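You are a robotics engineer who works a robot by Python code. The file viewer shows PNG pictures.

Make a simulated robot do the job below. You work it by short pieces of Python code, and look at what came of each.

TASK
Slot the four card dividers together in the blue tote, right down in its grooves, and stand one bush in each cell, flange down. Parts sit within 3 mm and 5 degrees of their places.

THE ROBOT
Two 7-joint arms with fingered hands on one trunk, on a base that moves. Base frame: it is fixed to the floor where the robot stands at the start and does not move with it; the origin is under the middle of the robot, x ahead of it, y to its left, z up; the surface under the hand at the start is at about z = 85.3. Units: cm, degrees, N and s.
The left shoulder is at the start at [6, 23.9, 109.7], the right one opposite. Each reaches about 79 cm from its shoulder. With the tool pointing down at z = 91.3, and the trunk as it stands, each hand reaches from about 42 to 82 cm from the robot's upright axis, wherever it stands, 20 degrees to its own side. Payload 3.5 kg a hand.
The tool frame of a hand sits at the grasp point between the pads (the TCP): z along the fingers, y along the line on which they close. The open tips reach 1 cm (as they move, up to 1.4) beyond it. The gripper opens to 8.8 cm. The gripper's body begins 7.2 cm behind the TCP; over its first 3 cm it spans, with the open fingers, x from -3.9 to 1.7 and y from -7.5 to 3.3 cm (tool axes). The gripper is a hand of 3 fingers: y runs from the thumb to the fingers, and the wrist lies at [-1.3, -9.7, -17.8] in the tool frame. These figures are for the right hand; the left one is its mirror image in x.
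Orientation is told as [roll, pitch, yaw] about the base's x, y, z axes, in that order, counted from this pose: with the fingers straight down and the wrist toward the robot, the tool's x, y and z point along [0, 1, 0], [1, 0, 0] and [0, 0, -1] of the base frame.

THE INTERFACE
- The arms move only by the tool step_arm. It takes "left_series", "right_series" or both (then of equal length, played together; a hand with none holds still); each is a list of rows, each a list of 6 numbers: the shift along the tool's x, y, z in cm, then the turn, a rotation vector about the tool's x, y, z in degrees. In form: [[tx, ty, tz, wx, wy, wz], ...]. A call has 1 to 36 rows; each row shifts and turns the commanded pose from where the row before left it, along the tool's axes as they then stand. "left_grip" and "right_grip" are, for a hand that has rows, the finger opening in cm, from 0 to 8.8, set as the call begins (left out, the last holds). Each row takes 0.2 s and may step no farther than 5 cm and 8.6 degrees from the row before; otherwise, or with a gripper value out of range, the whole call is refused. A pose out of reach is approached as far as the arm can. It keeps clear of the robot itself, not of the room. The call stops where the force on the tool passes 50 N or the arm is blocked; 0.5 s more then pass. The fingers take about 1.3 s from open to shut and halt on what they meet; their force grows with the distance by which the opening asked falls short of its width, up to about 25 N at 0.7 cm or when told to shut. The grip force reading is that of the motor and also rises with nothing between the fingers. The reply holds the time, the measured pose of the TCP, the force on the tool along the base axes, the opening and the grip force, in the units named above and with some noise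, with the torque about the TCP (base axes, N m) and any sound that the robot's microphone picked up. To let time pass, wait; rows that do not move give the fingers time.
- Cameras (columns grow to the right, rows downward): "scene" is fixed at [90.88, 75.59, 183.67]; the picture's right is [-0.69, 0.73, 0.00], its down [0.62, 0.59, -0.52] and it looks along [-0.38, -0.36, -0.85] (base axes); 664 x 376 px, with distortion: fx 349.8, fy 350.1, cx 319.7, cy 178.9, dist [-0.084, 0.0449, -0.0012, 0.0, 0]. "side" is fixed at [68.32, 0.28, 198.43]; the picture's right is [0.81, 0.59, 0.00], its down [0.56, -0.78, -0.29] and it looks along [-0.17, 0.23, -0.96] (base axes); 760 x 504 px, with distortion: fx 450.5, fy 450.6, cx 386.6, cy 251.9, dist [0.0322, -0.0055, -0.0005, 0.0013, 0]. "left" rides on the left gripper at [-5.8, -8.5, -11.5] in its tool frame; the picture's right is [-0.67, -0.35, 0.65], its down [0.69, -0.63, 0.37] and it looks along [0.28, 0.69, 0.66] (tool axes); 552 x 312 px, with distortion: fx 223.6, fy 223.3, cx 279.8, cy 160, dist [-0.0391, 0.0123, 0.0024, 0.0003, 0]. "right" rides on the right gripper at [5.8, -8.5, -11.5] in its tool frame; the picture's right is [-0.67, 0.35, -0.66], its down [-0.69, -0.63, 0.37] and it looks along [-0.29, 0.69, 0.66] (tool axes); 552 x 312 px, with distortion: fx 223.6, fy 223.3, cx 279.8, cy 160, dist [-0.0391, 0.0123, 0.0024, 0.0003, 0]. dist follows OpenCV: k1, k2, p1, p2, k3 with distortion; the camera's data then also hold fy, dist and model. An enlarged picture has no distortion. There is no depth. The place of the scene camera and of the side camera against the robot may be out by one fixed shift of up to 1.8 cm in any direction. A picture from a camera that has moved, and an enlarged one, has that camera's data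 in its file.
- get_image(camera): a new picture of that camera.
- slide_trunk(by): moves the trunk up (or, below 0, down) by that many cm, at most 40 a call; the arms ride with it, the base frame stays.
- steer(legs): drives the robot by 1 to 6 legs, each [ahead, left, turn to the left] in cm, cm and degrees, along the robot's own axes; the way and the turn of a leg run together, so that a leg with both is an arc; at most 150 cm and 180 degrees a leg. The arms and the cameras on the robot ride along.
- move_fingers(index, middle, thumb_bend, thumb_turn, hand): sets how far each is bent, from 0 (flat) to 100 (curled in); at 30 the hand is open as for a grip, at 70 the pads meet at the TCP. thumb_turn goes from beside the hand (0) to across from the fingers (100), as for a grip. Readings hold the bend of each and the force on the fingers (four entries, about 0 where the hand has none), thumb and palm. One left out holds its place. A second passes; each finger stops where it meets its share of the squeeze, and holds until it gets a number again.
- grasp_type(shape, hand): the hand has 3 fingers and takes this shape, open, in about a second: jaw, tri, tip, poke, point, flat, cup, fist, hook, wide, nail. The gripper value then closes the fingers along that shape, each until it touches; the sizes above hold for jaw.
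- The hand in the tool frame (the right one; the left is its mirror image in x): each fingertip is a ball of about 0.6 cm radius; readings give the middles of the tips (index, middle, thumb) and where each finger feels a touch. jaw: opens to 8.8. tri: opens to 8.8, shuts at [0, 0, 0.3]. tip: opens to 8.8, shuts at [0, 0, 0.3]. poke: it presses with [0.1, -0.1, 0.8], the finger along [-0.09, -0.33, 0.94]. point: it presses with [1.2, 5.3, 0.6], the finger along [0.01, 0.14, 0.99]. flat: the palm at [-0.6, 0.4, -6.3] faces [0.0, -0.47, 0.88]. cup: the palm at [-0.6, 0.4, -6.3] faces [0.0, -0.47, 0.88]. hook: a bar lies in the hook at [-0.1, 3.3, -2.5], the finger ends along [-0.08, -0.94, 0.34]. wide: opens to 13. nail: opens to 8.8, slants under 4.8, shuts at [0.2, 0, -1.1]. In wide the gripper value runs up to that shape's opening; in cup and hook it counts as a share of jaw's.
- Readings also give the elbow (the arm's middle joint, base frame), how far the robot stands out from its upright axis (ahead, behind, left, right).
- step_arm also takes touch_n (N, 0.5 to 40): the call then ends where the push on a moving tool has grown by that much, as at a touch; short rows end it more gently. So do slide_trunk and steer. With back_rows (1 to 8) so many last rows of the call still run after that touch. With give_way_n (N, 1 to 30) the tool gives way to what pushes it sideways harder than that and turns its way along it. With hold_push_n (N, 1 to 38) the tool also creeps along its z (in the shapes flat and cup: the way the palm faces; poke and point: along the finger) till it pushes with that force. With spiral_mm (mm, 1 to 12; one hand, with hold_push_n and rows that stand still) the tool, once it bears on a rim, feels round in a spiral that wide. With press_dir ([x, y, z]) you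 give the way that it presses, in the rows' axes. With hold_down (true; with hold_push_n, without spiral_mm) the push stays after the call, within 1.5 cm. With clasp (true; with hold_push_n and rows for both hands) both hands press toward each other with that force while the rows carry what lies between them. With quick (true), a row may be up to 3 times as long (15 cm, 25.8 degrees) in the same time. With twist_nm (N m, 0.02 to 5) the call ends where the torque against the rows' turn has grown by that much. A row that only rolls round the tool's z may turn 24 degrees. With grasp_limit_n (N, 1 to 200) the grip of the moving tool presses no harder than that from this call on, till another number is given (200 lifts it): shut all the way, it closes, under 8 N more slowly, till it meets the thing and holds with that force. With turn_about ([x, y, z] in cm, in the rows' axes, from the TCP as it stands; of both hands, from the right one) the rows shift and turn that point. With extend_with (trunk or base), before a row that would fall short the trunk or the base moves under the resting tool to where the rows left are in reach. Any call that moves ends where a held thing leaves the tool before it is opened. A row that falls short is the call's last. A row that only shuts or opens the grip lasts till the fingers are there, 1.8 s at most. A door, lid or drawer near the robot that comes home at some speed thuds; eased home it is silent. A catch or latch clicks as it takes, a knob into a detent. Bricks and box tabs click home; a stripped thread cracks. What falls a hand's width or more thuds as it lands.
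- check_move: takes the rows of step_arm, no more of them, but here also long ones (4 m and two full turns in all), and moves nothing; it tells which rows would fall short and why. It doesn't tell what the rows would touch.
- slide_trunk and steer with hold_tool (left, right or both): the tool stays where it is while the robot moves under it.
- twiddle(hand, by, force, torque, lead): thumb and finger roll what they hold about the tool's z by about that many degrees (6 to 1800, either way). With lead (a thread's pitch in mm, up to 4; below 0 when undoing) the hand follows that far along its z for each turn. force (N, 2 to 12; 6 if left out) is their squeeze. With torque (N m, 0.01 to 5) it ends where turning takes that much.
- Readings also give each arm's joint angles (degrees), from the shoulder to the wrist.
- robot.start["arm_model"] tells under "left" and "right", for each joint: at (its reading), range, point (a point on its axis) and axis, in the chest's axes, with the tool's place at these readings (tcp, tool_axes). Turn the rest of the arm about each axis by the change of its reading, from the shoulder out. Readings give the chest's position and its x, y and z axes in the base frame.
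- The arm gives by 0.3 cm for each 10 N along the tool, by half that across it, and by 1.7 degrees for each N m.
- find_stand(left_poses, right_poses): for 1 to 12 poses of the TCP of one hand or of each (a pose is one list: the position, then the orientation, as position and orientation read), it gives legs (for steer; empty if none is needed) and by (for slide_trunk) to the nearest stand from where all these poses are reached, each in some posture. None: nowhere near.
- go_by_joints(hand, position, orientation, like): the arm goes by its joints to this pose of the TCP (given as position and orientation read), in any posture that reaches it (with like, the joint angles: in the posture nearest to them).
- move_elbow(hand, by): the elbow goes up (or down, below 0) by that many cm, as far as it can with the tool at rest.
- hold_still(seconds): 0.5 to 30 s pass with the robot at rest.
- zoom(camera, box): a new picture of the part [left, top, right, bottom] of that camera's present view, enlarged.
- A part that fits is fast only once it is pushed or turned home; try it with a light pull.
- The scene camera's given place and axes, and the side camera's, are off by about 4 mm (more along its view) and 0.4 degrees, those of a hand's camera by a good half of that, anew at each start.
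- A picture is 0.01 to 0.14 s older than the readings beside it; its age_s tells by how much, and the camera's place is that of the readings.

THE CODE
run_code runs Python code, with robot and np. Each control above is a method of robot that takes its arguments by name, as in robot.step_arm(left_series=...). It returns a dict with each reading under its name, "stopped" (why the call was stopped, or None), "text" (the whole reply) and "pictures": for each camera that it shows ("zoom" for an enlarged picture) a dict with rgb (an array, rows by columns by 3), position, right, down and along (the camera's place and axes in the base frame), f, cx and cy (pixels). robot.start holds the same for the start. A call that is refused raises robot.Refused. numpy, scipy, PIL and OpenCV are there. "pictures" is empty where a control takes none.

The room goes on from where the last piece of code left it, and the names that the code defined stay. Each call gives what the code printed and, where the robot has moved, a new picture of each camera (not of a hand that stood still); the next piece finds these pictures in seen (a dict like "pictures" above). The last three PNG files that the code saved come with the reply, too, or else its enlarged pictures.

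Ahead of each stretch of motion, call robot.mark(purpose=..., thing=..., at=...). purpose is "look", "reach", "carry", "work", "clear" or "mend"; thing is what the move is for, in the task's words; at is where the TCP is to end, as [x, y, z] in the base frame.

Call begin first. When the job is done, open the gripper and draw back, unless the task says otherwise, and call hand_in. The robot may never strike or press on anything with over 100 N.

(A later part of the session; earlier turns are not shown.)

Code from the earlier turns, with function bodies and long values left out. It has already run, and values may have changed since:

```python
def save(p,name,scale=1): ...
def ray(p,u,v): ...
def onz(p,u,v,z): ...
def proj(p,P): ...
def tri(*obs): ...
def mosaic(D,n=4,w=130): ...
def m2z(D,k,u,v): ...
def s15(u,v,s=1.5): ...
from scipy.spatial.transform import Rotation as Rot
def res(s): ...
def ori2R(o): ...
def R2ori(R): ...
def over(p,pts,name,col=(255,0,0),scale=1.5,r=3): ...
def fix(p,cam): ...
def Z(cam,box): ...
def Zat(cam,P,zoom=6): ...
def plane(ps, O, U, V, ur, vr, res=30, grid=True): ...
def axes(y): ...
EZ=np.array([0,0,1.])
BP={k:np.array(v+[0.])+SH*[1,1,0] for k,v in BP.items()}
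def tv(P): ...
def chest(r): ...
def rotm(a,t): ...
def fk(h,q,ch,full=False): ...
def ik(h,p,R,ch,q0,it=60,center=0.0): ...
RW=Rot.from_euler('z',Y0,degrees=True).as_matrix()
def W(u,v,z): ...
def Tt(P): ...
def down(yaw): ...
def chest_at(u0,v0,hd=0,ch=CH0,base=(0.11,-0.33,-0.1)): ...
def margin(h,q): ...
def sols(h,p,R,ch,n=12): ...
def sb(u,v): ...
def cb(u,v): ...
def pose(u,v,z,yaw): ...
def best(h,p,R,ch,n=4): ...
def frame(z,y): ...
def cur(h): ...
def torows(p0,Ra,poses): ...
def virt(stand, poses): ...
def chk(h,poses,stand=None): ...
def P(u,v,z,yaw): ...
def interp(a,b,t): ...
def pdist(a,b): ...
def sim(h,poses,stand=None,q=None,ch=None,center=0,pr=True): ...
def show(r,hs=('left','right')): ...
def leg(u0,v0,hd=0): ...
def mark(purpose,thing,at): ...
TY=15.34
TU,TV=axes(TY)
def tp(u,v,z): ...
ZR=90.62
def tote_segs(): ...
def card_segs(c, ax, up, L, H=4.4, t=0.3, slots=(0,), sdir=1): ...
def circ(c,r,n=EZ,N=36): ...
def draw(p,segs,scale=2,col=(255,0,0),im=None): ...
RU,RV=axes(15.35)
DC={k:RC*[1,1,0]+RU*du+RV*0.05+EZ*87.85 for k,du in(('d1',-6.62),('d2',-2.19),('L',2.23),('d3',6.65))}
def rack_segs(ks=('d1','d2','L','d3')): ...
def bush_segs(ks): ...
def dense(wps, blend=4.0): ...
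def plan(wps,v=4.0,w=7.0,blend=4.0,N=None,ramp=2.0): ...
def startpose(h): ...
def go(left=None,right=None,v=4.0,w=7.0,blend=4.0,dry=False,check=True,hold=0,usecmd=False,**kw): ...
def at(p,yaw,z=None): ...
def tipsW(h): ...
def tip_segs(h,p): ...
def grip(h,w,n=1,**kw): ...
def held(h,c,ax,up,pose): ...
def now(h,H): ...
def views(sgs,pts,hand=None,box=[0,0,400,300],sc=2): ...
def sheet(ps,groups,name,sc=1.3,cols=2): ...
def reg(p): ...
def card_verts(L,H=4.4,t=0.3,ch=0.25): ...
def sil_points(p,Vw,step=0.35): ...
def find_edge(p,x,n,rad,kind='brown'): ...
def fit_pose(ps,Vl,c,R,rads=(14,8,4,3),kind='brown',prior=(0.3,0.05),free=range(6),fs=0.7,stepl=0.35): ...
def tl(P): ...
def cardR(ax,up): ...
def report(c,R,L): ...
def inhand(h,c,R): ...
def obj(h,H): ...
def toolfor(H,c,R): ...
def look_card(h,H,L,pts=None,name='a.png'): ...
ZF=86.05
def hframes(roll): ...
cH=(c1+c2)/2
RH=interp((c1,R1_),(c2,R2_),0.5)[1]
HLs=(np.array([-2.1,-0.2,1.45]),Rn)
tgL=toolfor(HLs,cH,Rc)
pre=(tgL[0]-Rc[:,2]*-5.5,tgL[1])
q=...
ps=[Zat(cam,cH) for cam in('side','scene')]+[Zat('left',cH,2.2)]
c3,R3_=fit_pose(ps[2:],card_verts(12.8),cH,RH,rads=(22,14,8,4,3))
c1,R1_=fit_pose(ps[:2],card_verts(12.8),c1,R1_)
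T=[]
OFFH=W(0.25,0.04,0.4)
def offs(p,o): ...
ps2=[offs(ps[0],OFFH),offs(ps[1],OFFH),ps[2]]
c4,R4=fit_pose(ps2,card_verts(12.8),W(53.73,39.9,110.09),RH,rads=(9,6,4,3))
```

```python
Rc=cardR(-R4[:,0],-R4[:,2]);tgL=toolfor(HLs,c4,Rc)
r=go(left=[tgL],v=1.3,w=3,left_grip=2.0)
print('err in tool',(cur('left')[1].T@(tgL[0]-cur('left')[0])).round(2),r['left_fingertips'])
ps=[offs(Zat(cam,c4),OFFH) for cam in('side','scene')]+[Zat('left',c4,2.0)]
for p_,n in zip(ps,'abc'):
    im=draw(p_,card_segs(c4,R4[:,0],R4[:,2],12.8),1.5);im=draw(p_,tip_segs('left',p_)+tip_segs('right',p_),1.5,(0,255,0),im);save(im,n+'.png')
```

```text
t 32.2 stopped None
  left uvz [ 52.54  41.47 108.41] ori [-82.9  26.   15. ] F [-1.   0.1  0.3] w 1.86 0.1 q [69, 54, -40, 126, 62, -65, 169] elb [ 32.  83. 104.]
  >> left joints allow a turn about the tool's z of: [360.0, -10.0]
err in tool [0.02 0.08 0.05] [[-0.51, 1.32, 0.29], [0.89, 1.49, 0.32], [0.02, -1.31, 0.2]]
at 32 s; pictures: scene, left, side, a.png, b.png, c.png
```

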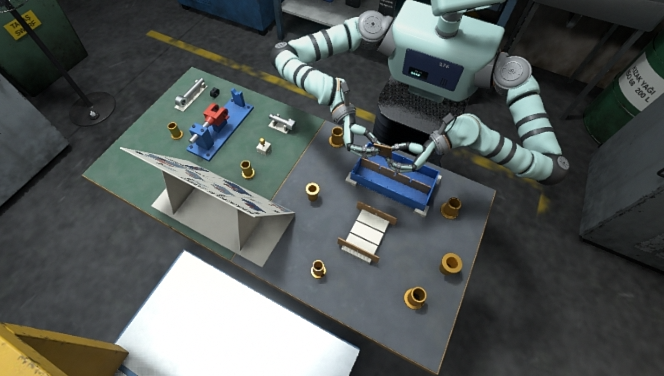

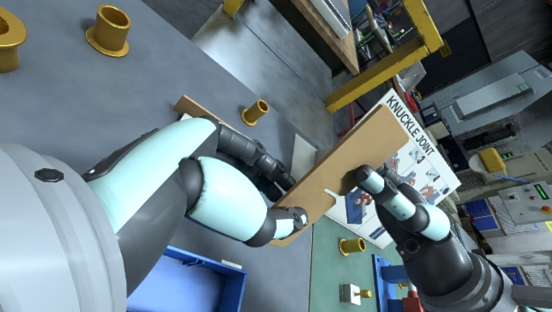

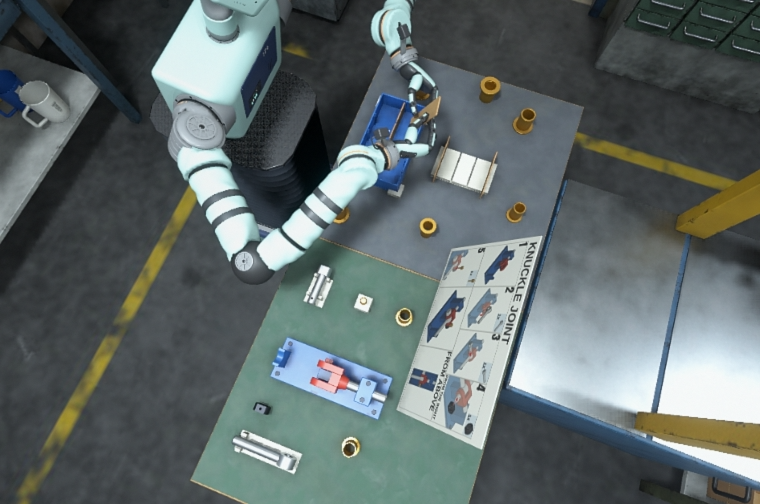

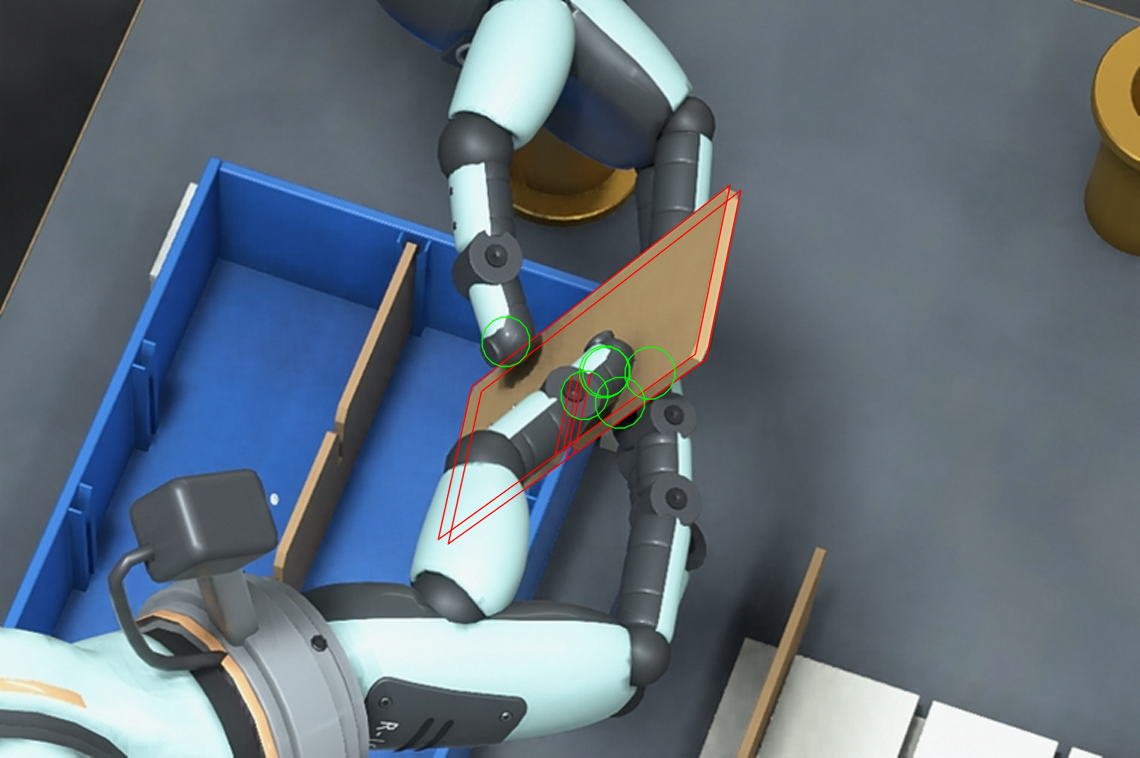

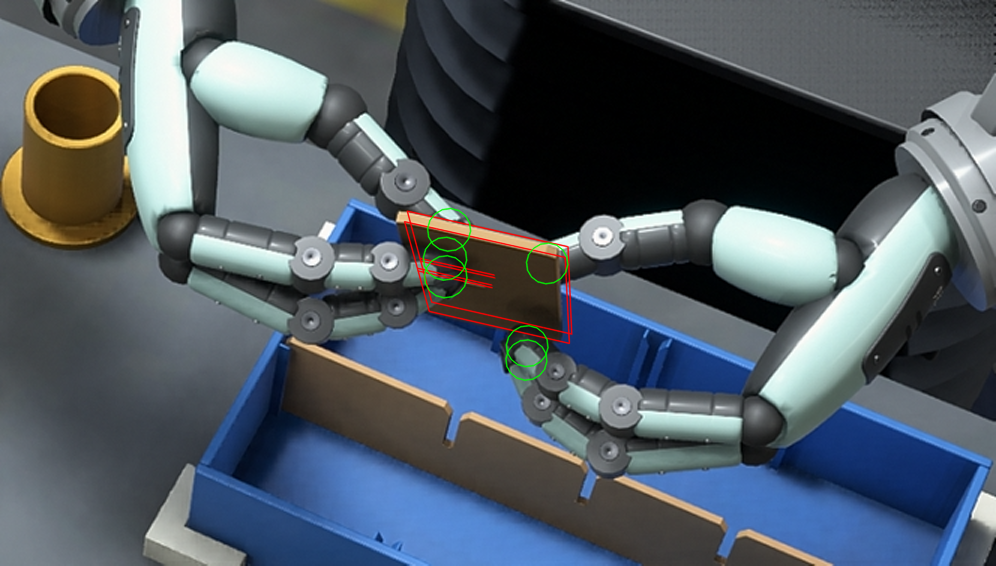

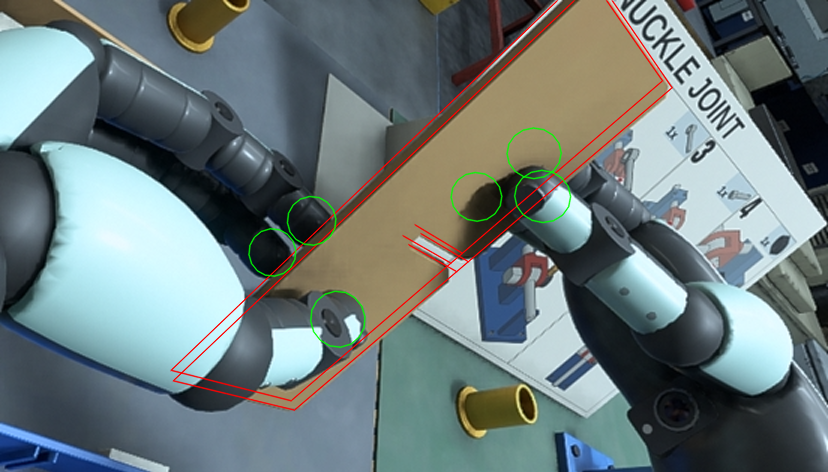

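```python
mark('carry','short card divider (slot up)',tp(2.1,0,89.5))
r=grip('left',0)
print(r['right_contact_force'],r['right_finger forces'])
assert r['left_gripper_force']>15 and r['left_finger forces'][4]>5
r=grip('right',3.0)
print(r['left_fingertips'],r['left_finger forces'])
Hs=inhand('left',c4,Rc)
c,R=obj('left',Hs)
ps=[offs(Zat(cam,c4),OFFH) for cam in('side','scene')]+[Zat('left',c4,2.0)]
c5,R5=fit_pose(ps,card_verts(12.8),c,R,rads=(12,8,4,3));Hs=inhand('left',c5,R5)
def hprint(H): print('in hand',H[0].round(2),np.degrees(Rot.from_matrix(H[1]@np.diag([1,-1,-1])).as_rotvec()).round(1))
hprint(Hs)
for p_,n in zip(ps,'abc'): save(draw(p_,card_segs(c5,R5[:,0],R5[:,2],12.8,sdir=-1),1.3),n+'.png')
```

```text
t 33.7 stopped None
  left uvz [ 52.54  41.46 108.38] ori [-82.9  26.   15. ] F [ 0.3 -0.1  0.8] w 0.29 25.1 q [69, 54, -40, 126, 61, -65, 169] elb [ 32.  82. 104.]
  >> left joints allow a turn about the tool's z of: [360.0, -10.0]
   tips [[-0.45, 0.47, 0.19], [0.95, 0.7, 0.3], [0.03, -0.53, 0.12]] ff [8.6, 6.9, 0.0, 0.1, 15.0, 0.0]
[-0.9, -0.6, 0.8] [15.8, 7.8, 0.0, 0.0, 24.1, 0.0]
t 35.8 stopped None
  right uvz [ 55.16  38.67 112.48] ori [90.2 25.2  0.2] F [ 0.8  0.1 -0.2] w 2.86 0.1 q [74, 62, -43, 114, -118, 38, -61] elb [ 32.  -3. 108.]
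  >> right joints allow a turn about the tool's z of: [360.0, -240.0]
   tips [[0.42, 2.14, 0.38], [-0.93, 2.07, 0.28], [0.01, -2.17, 0.32]] ff [0.0, 0.1, 0.0, 0.0, 0.0, 0.0]
[[-0.44, 0.47, 0.22], [1.13, 0.38, 0.34], [0.03, -0.53, 0.12]] [14.7, 7.4, 0.0, 0.1, 22.0, 0.0]
  fit pts [53, 66, 65] median px 0.42
in hand [-1.99  0.13  1.54] [ 7.5  1.6 -8. ]
at 36 s; pictures: scene, right, left, side, a.png, b.png, c.png
```

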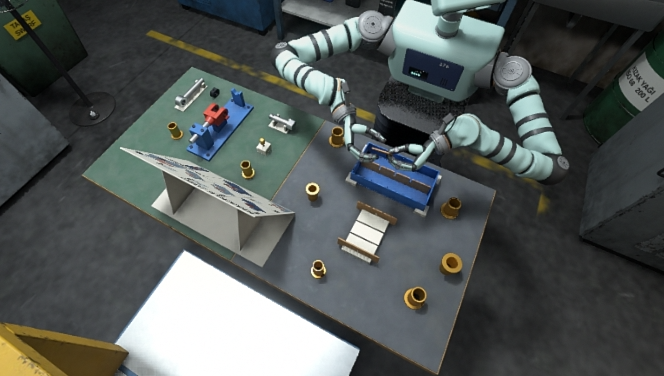

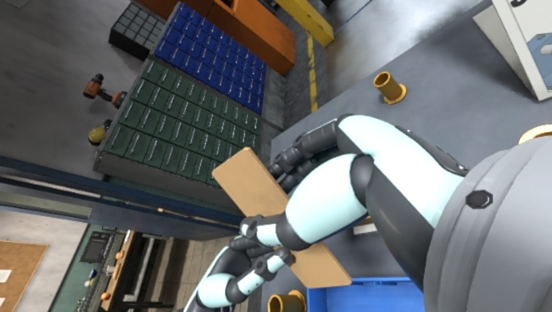

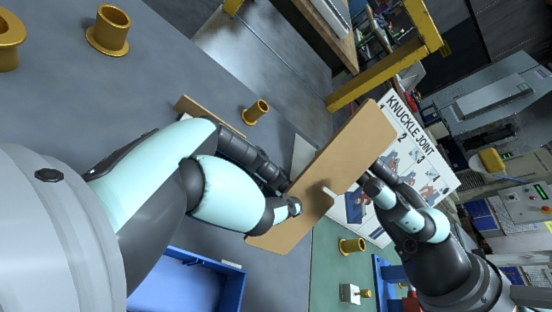

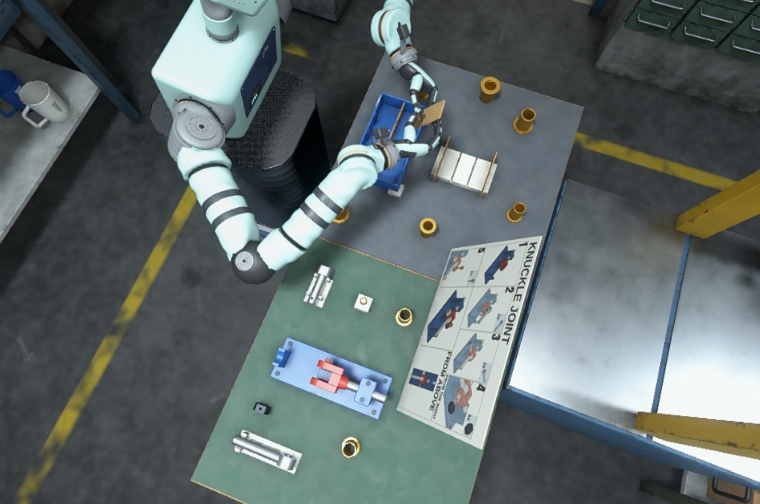

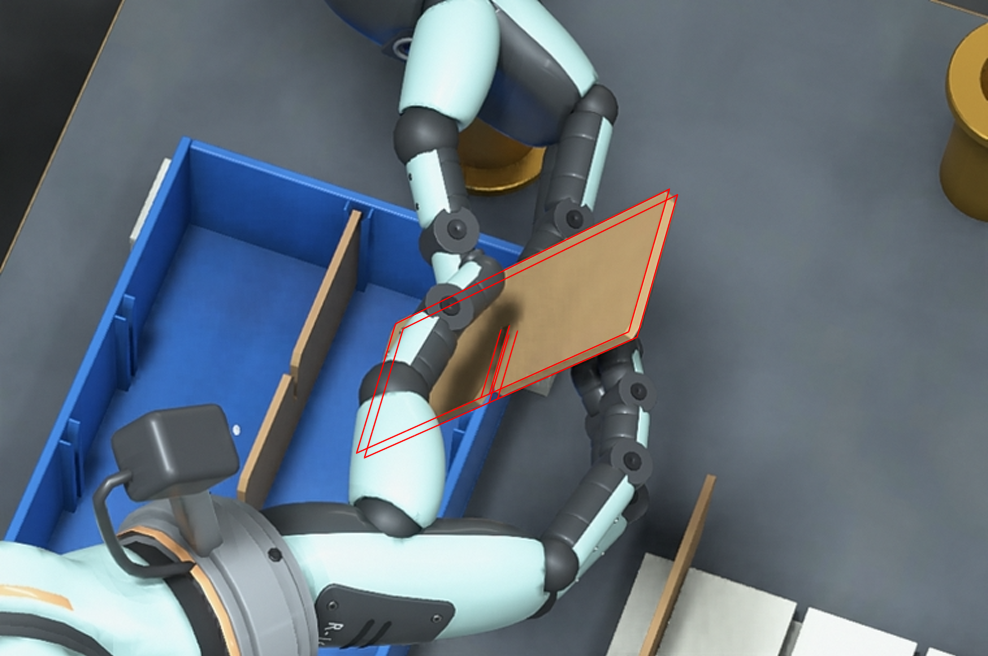

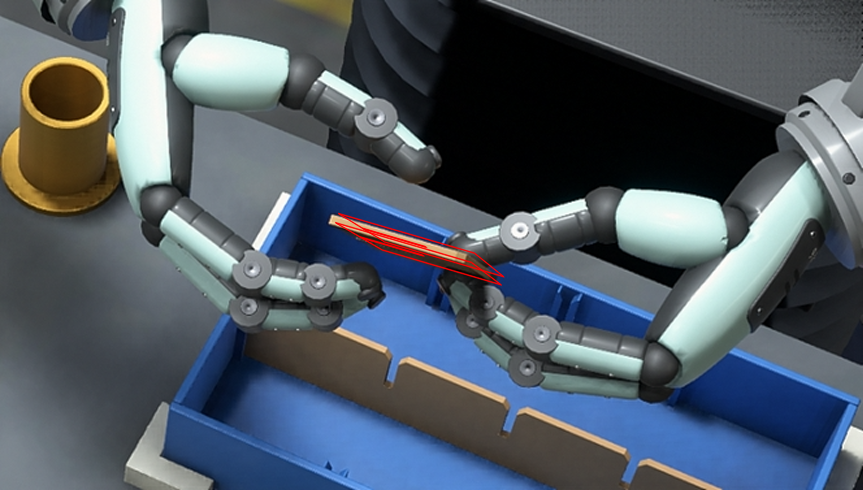

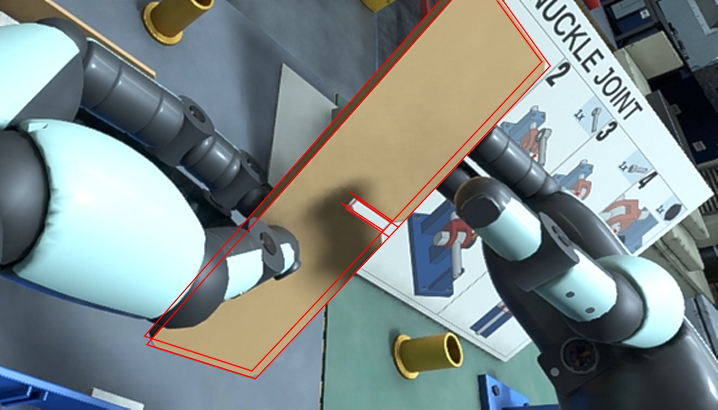

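```python
def go2(left,right,dl=0,dr=0,vl=(4.0,7.0),vr=(4.0,7.0),bl=4.0,br=4.0,dry=False,**kw):
    ser={}
    for h,wp,d,vw,b in(('left',left,dl,vl,bl),('right',right,dr,vr,br)):
        s=cur(h);ser[h+'_series']=[[0.]*6]*d+torows(*s,plan([s]+list(wp),vw[0],vw[1],b))
    N=max(map(len,ser.values()));ser={k:v+[[0.]*6]*(N-len(v)) for k,v in ser.items()}
    t=robot.check_move(**ser)['text'];t='\n'.join(l for l in t.split('\n') if 'fingertips' not in l)
    if dry or 'fall short' in t:
        print('CHECK',N,'rows:',t)
        if not dry: raise RuntimeError('not moved')
        return
    return show(robot.step_arm(**ser,**kw))
RSg=cardR(TU,EZ)
hov=toolfor(Hs,tp(0,0,ZR-0.35+1.2+2.2),RSg);print(Tt(hov[0]),R2ori(RW.T@hov[1]))
pl,Rl=cur('left');pr_,Rr=cur('right')
Lw=[(hov[0]+EZ*5,hov[1]),hov]
Rw=[(pr_-Rr[:,2]*7,Rr),at(BP['G']-RU*2,TY+5,101)]
sim('left',Lw);sim('right',Rw)
go2(Lw,Rw,dl=3,bl=3.0,dry=True)
```

```text
[46.87654753 43.74972732 95.14145046] [ -1.04364014  -7.56889581 -98.03858316]
   1 [ 80.  49. -45. 100. 135. -87.  -8.] e0.0 elbow [ 36.  37. 107.] zmin 104
   2 [ 74.  47. -46. 101. 129. -84. -12.] e0.0 elbow [ 35.  38. 104.] zmin 104
   1 [ 68.  72. -39. 113. -96.  33. -79.] e0.0 elbow [ 27. -48. 108.] zmin 108
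   2 [ 126.   84. -123.   86.  -90.   46. -170.] e1.4 elbow [ 24. -47. 124.] zmin 109
CHECK 27 rows: right hand would fall short: row 14, 15, 16 (row 14: joint 7 at its end (1 is at the shoulder); short by 1.6 cm and 4.0 degrees; another posture of the arm reaches the last pose; with extend_with the robot looks for a place from which the rows are in reach)
at 36 s; pictures: scene, side
```

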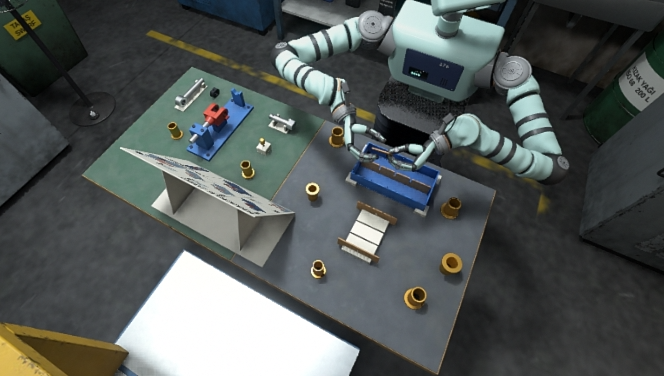

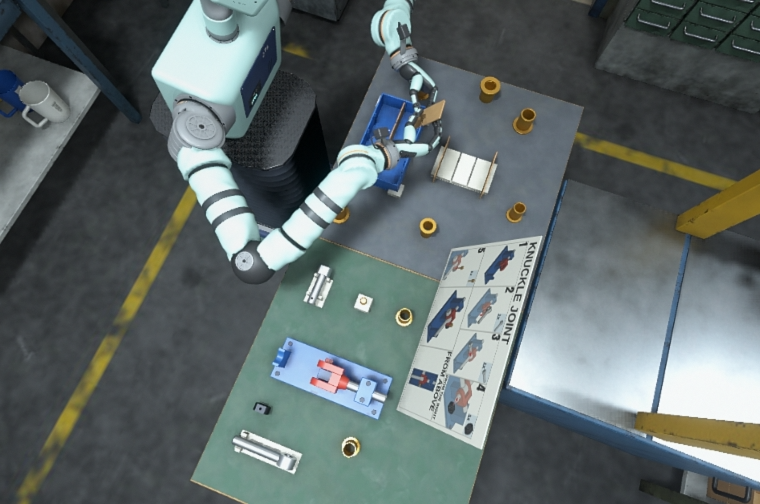

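```python
Rw=[(pr_-Rr[:,2]*7,Rr),at(BP['G']-RU*1,TY-35,99)]
sim('right',Rw)
mark('carry','short card divider (slot up)',hov[0]-EZ*5.7)
r=go2(Lw,Rw,dl=3,bl=3.0)
print(r['left_fingertips'],r['left_finger forces'])
cf,Rf=look_card('left',Hs,12.8);hprint(inhand('left',cf,Rf))
```

```text
1 [ 68.  72. -39. 113. -96.  33. -79.] e0.0 elbow [ 27. -48. 108.] zmin 108
   2 [  95.   77.  -78.   83. -138.   87. -138.] e0.0 elbow [ 28. -47. 116.] zmin 110
t 42.1 stopped None
  left uvz [47.02 43.92 95.17] ori [ -1.4  -7.7 -97.9] F [ 0.8 -0.2 -0.6] w 0.1 25.0 q [73, 46, -42, 101, 128, -87, -9] elb [ 35.  78. 103.]
  right uvz [63.83  0.04 99.02] ori [  0.    0.1 -35. ] F [ 0.3  0.3 -0.1] w 2.86 0.0 q [95, 78, -76, 84, -138, 88, -138] elb [ 28.  -6. 116.]
  >> left joints allow a turn about the tool's z of: [50.0, -180.0]
  >> right joints allow a turn about the tool's z of: [80.0, -30.0]
[[-0.47, 0.38, 0.23], [0.94, 0.59, 0.3], [0.13, -0.5, 0.15]] [12.7, 9.7, 0.0, 0.0, 22.3, 0.0]
  fit pts [76, 24] median px 0.09
   bottom+ [ 6.56 -0.7  91.78]
   bottom- [-5.92  2.14 92.02]
   top+ [ 6.61 -0.84 96.18]
   top- [-5.87  1.99 96.41]
in hand [-1.86 -0.32  1.09] [9.5 0.1 4.8]
at 42 s; pictures: scene, right, left, side, a.png
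```

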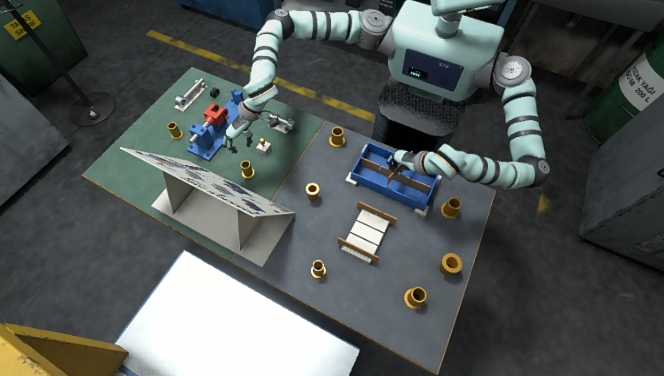

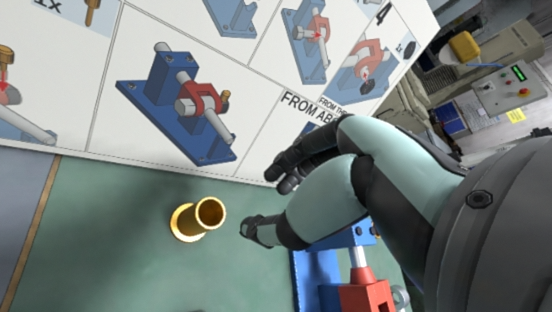

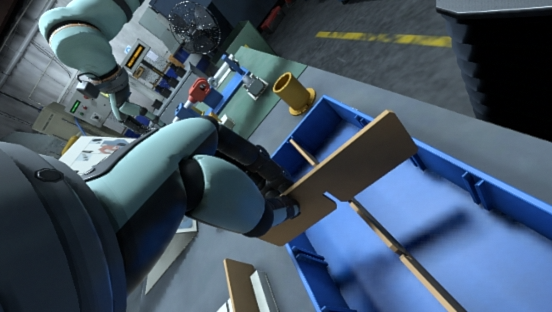

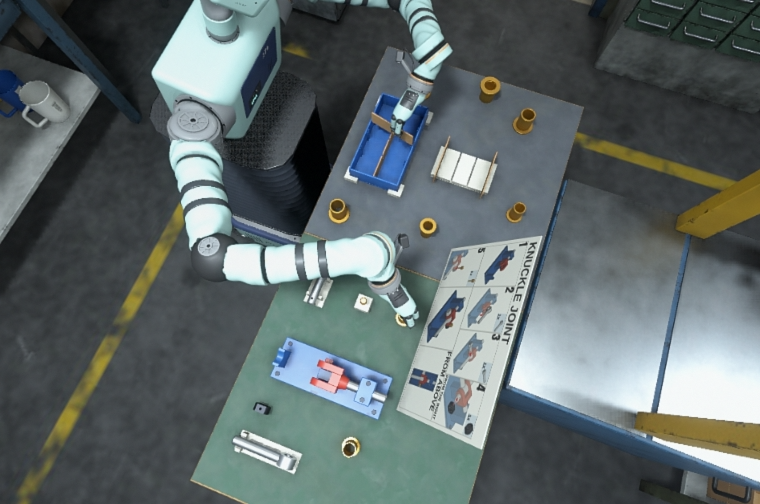

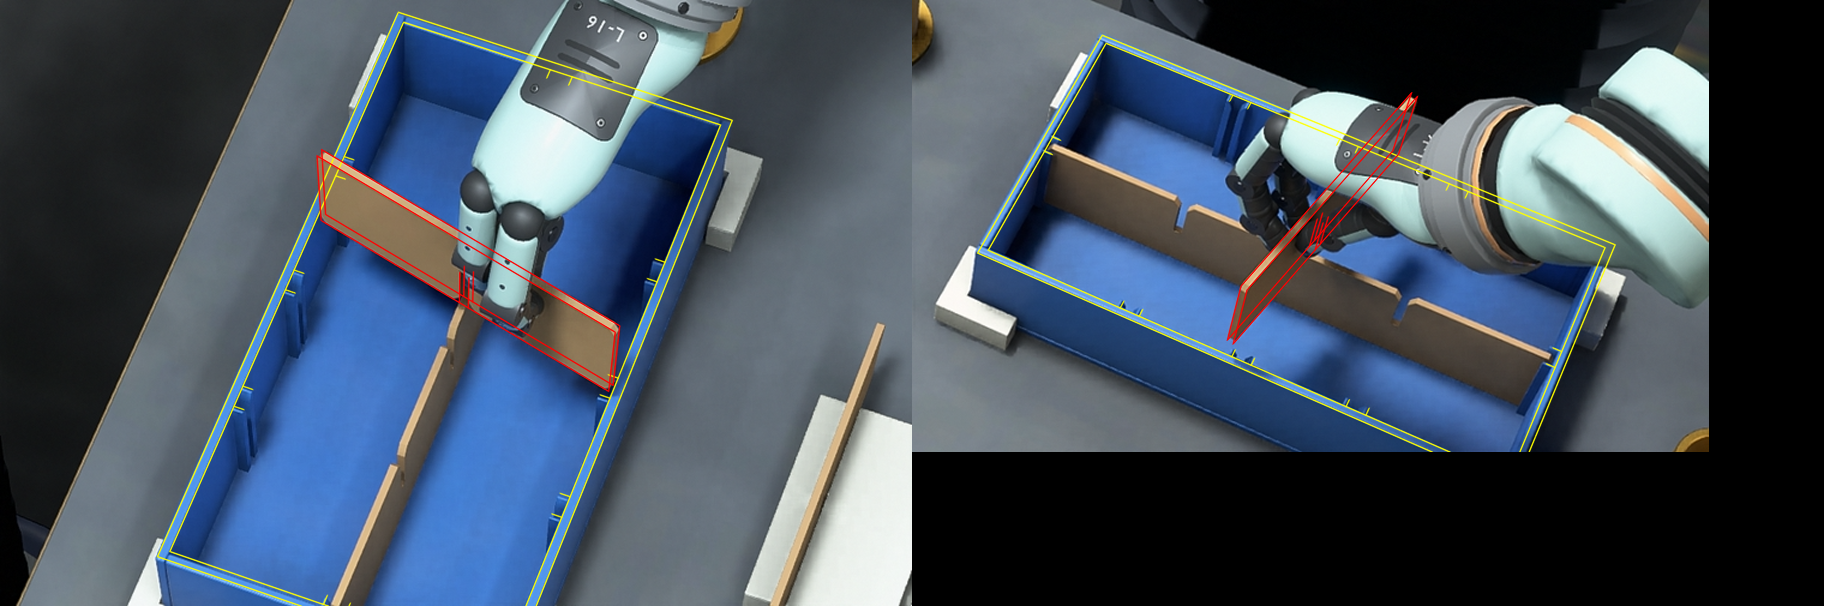

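```python
Hs=inhand('left',cf,Rf)
r=go(left=[toolfor(Hs,tp(0,0,ZR+0.45+2.2),RSg)],v=1.0,w=4.0)
print(r['left_fingertips'],r['left_finger forces'])
def look2(h,H,L=12.8,rads=(14,8,4,3)):
    c,R=obj(h,H);ps=[reg(Zat(cam,c-EZ)) for cam in('side','scene')]
    cf,Rf=fit_pose(ps,card_verts(L),c,R,rads=rads);report(cf,Rf,L);hprint(inhand(h,cf,Rf))
    G=[(tote_segs(),(255,255,0)),(card_segs(cf,Rf[:,0],Rf[:,2],L,sdir=-1),(255,0,0))]
    for p_,n in zip(ps,'ab'):
        im=None
        for sg,col in G: im=draw(p_,sg,2.6,col,im)
        h_,w_=im.shape[:2];save(im[max(h_//2-400,0):h_//2+400,w_//2-550:w_//2+550],n+'.png')
    return cf,Rf
cf,Rf=look2('left',Hs)
save(Z('left',[220,90,551,311]),'c.png',2)
```

```text
t 43.6 stopped None
  left uvz [46.63 43.57 94.42] ori [ -0.5  -9.2 -85. ] F [-0.1  0.3 -0.1] w 0.1 25.3 q [69, 48, -42, 110, 114, -77, 3] elb [ 33.  80. 102.]
  >> left joints allow a turn about the tool's z of: [70.0, -170.0]
[[-0.47, 0.38, 0.23], [0.94, 0.59, 0.3], [0.13, -0.5, 0.15]] [13.0, 9.2, 0.0, 0.1, 22.3, 0.1]
  fit pts [81, 35] median px 0.08
   bottom+ [ 6.3  -0.06 91.09]
   bottom- [-6.49 -0.36 90.97]
   top+ [ 6.26 -0.02 95.49]
   top- [-6.54 -0.33 95.37]
in hand [-1.9  -0.3   1.17] [8.8 0.7 3.7]
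at 44 s; pictures: scene, left, side, a.png, b.png, c.png
```

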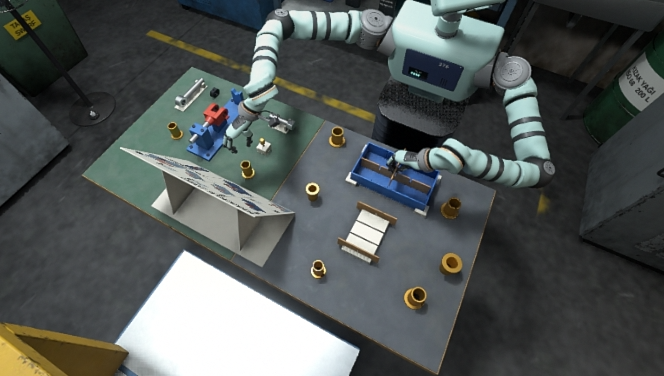

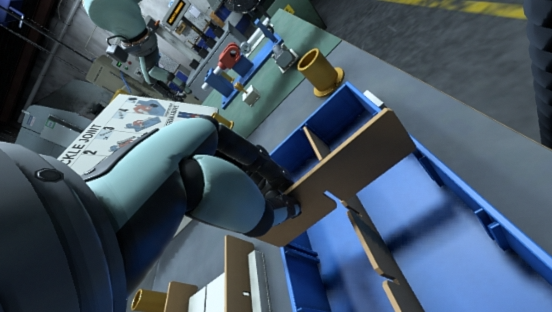

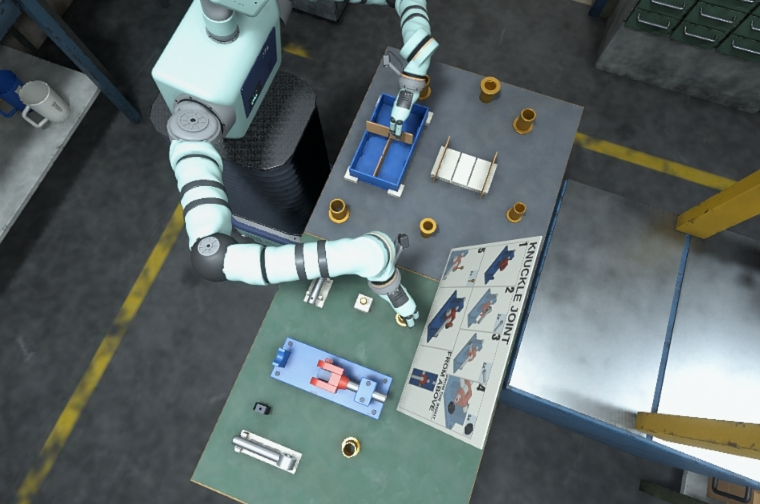

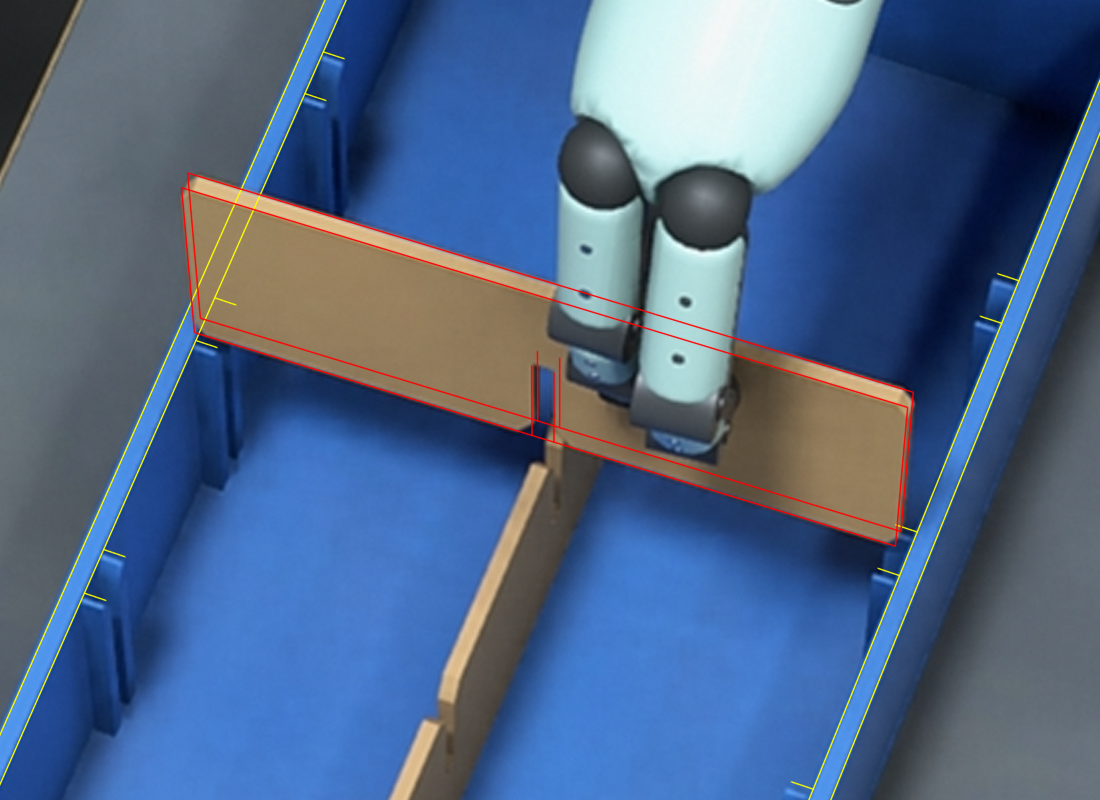

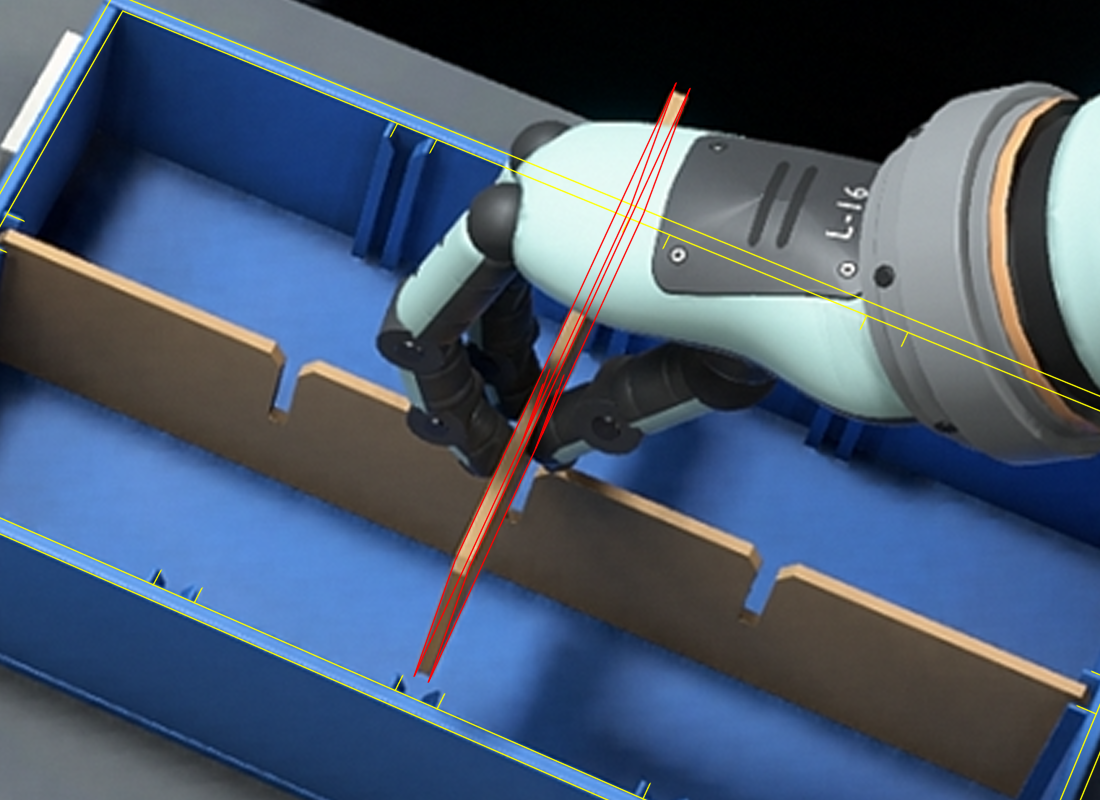

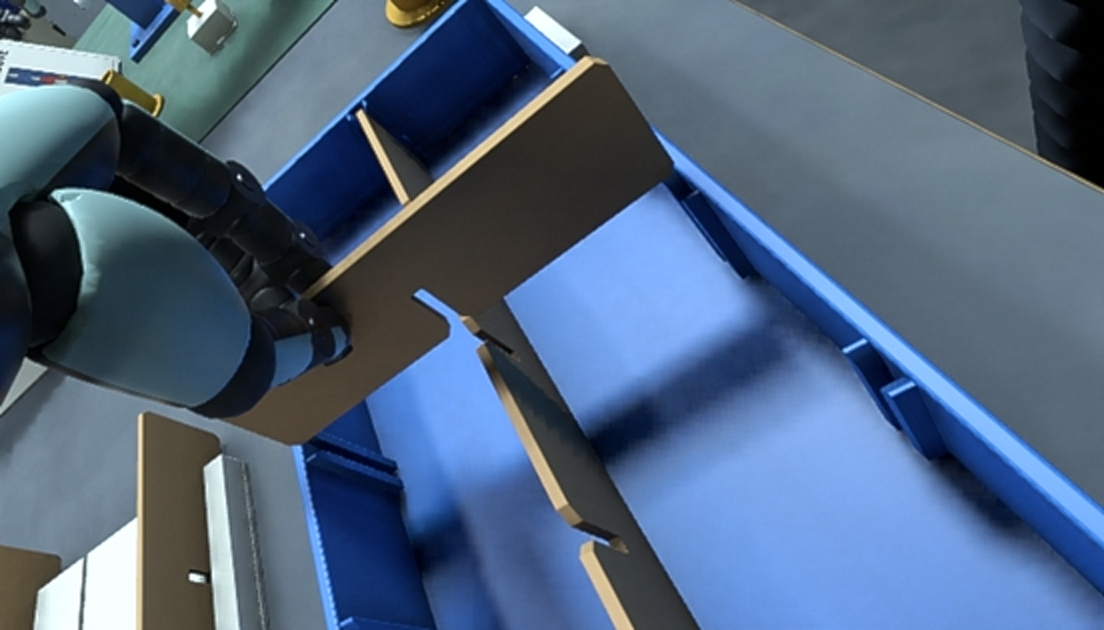

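```python
Hs=inhand('left',cf,Rf)
def insert(h,H,g,Rg=RSg):
    mark('work','short card divider',toolfor(H,tp(0,g,ZF+2.2),Rg)[0])
    r=go(**{h:[toolfor(H,tp(0,g,ZR+0.05+2.2),Rg),toolfor(H,tp(0,g,ZF-0.5+2.2),Rg)]},v=0.5,w=1.5,blend=0.2,touch_n=7)
    report(*obj(h,H),12.8);print(r[h+'_wrist_torque'],r[h+'_fingertips'],r[h+'_finger forces'])
insert('left',Hs,0)
cf,Rf=look2('left',Hs,rads=(6,4,3))
save(Z('left',[220,90,551,311]),'c.png',2)
```

```text
t 47.0 stopped stopped in row 14 (left hand): the force on the tool changed by as much as was asked; the commanded pose now lies on the row's line, as far along as the tool got
  left uvz [46.88 43.75 89.42] ori [ -0.7  -8.8 -86.5] F [-1.  -1.2  2. ] w 0.11 25.1 q [64, 46, -44, 107, 111, -75, -4] elb [32. 80. 98.]
  >> left joints allow a turn about the tool's z of: [90.0, -110.0]
   bottom+ [ 6.55  0.02 86.07]
   bottom- [-6.25  0.07 86.  ]
   top+ [ 6.52  0.03 90.47]
   top- [-6.28  0.07 90.4 ]
[-0.01, 0.0, -0.04] [[-0.47, 0.38, 0.23], [0.94, 0.59, 0.3], [-0.02, -0.56, 0.07]] [13.7, 9.9, 0.0, 0.1, 22.7, 0.1]
  fit pts [64, 21] median px 0.1
   bottom+ [ 6.73 -0.03 86.08]
   bottom- [-6.07 -0.15 86.16]
   top+ [ 6.76  0.02 90.48]
   top- [-6.04 -0.1  90.56]
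in hand [-1.69 -0.16  1.11] [8.2 0.1 2.9]
at 47 s; pictures: scene, left, side, a.png, b.png, c.png
```

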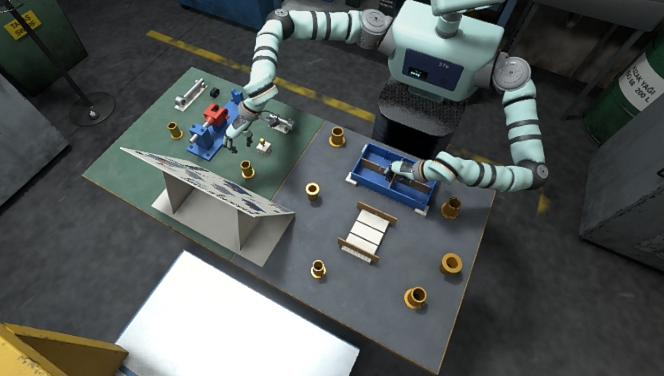

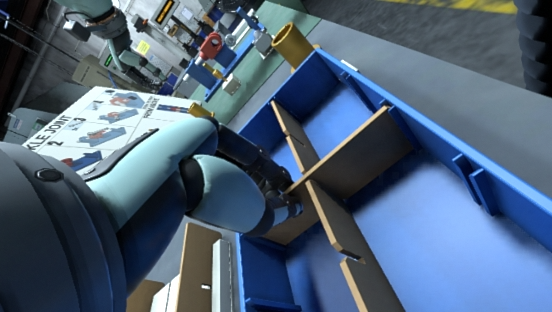

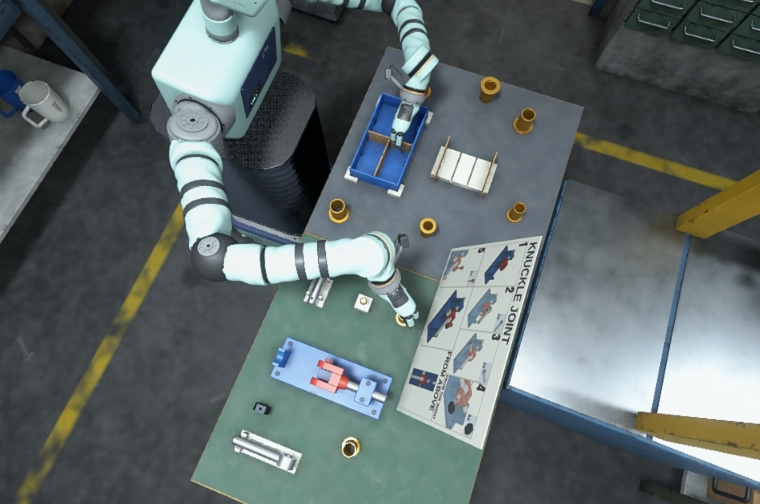

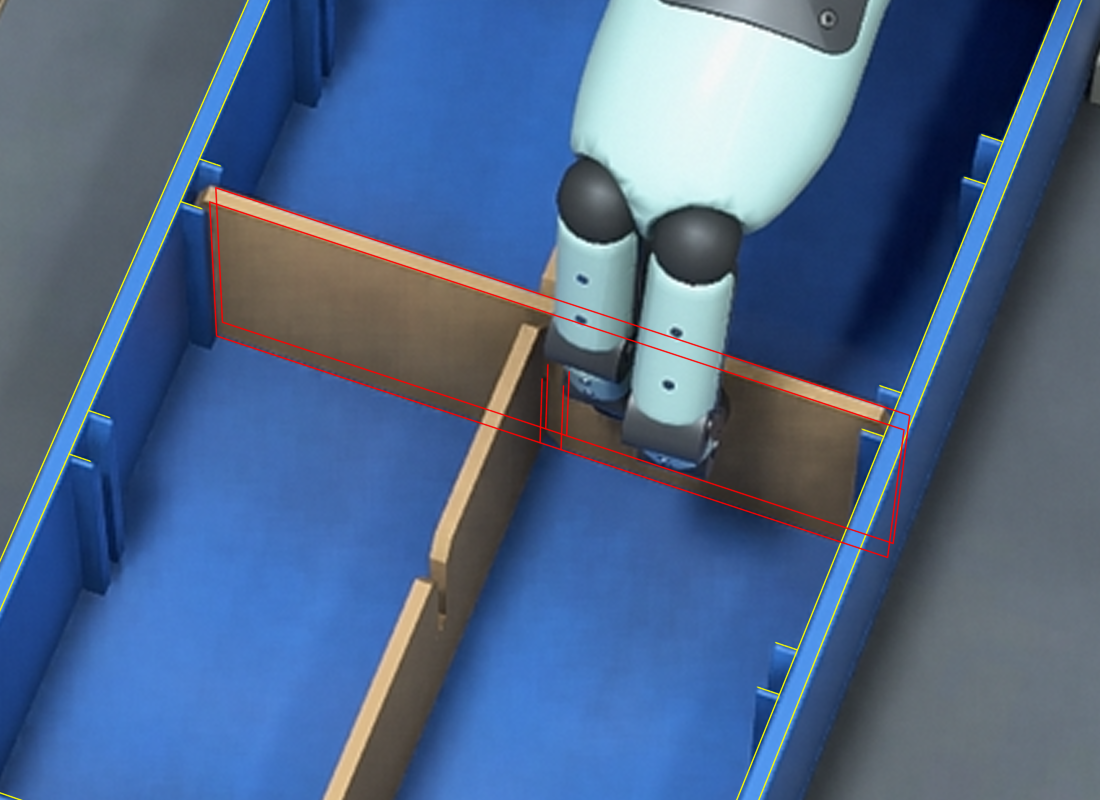

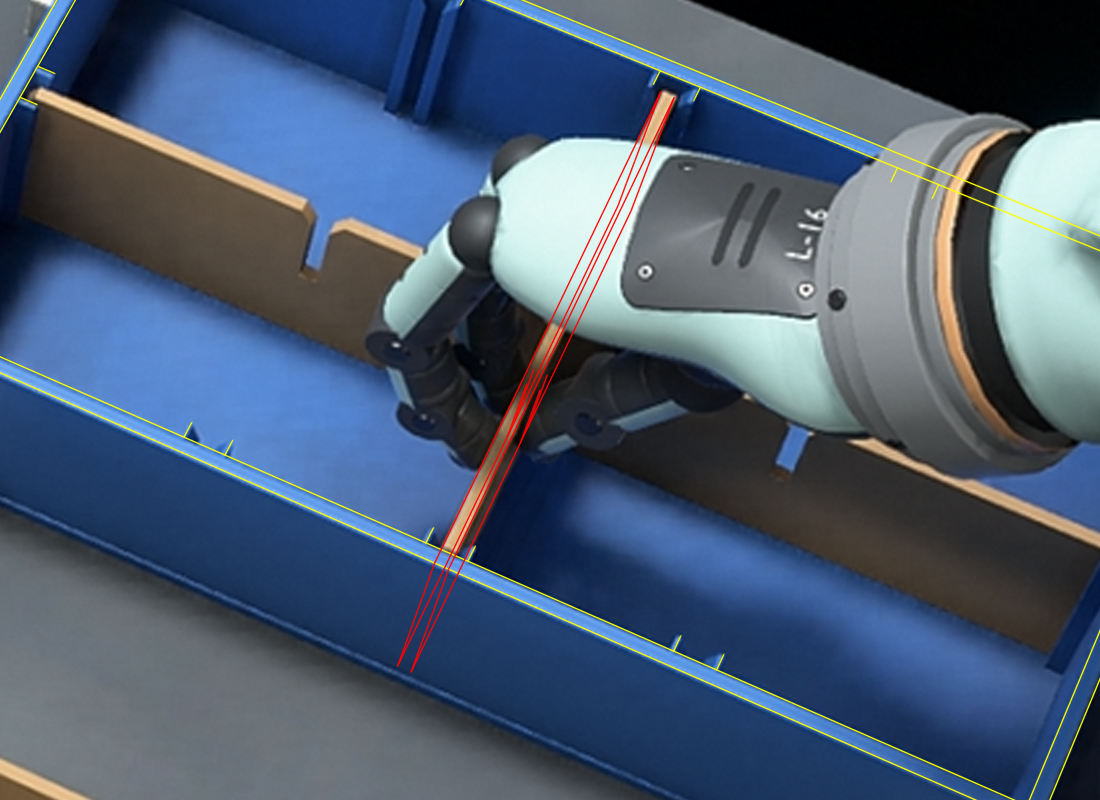

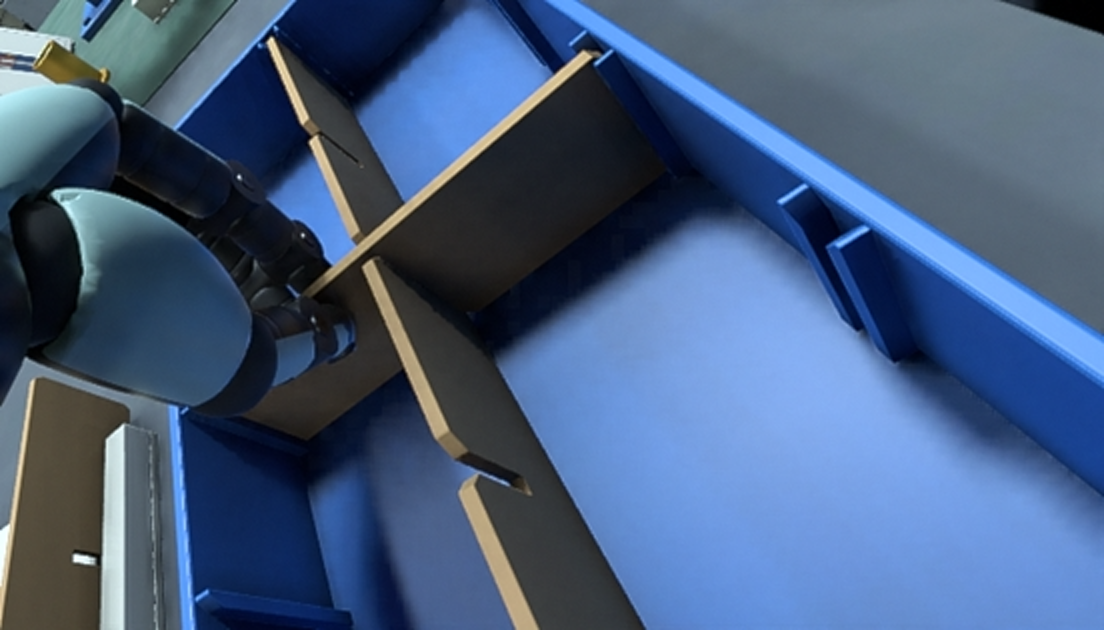

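```python
def topick(h,k):
    p,R=cur(h)
    mark('clear','short card divider',p+EZ*5)
    grip(h,2.0)
    gp=DC[k]+RV*2.2-RU*0.15
    mark('reach','short card divider',at(gp,15.35,89.3)[0])
    wp=[(p+EZ*6,R),at(gp,15.35,95.3),at(gp,15.35,89.3)]
    r=go(**{h:wp},blend=[2.5,2.5],v=3.0,w=8.0)
    print('target',Tt(gp))
    c=cur(h)[0]
    a=Zat('side',c);d=Z(h,[180,60,500,300])
    for p_,n in((a,'a'),(d,'c')):
        im=draw(p_,rack_segs([k]),1.5);im=draw(p_,tip_segs(h,p_),1.5,(0,255,0),im);save(im,n+'.png')
topick('left','d1')
```

```text
t 48.4 stopped None
  left uvz [46.86 43.68 89.34] ori [ -0.7  -8.8 -86.4] F [ 0.7  0.  -0.5] w 1.91 0.1 q [64, 46, -44, 107, 111, -75, -4] elb [32. 80. 99.]
  >> left joints allow a turn about the tool's z of: [90.0, -110.0]
   tips [[-0.56, 1.63, 0.29], [0.93, 1.56, 0.26], [0.04, -1.58, 0.23]] ff [0.1, 0.1, 0.1, 0.0, 0.0, 0.0]
t 52.1 stopped None
  left uvz [59.45 45.74 89.34] ori [-0.2  0.1 -0.2] F [ 0.2  0.5 -0.9] w 1.96 0.0 q [85, 40, -66, 95, 76, -97, 103] elb [ 38.  74. 107.]
  >> left joints allow a turn about the tool's z of: [130.0, -90.0]
target [59.53974651 45.83187972 87.85      ]
at 52 s; pictures: scene, left, side, a.png, c.png
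```

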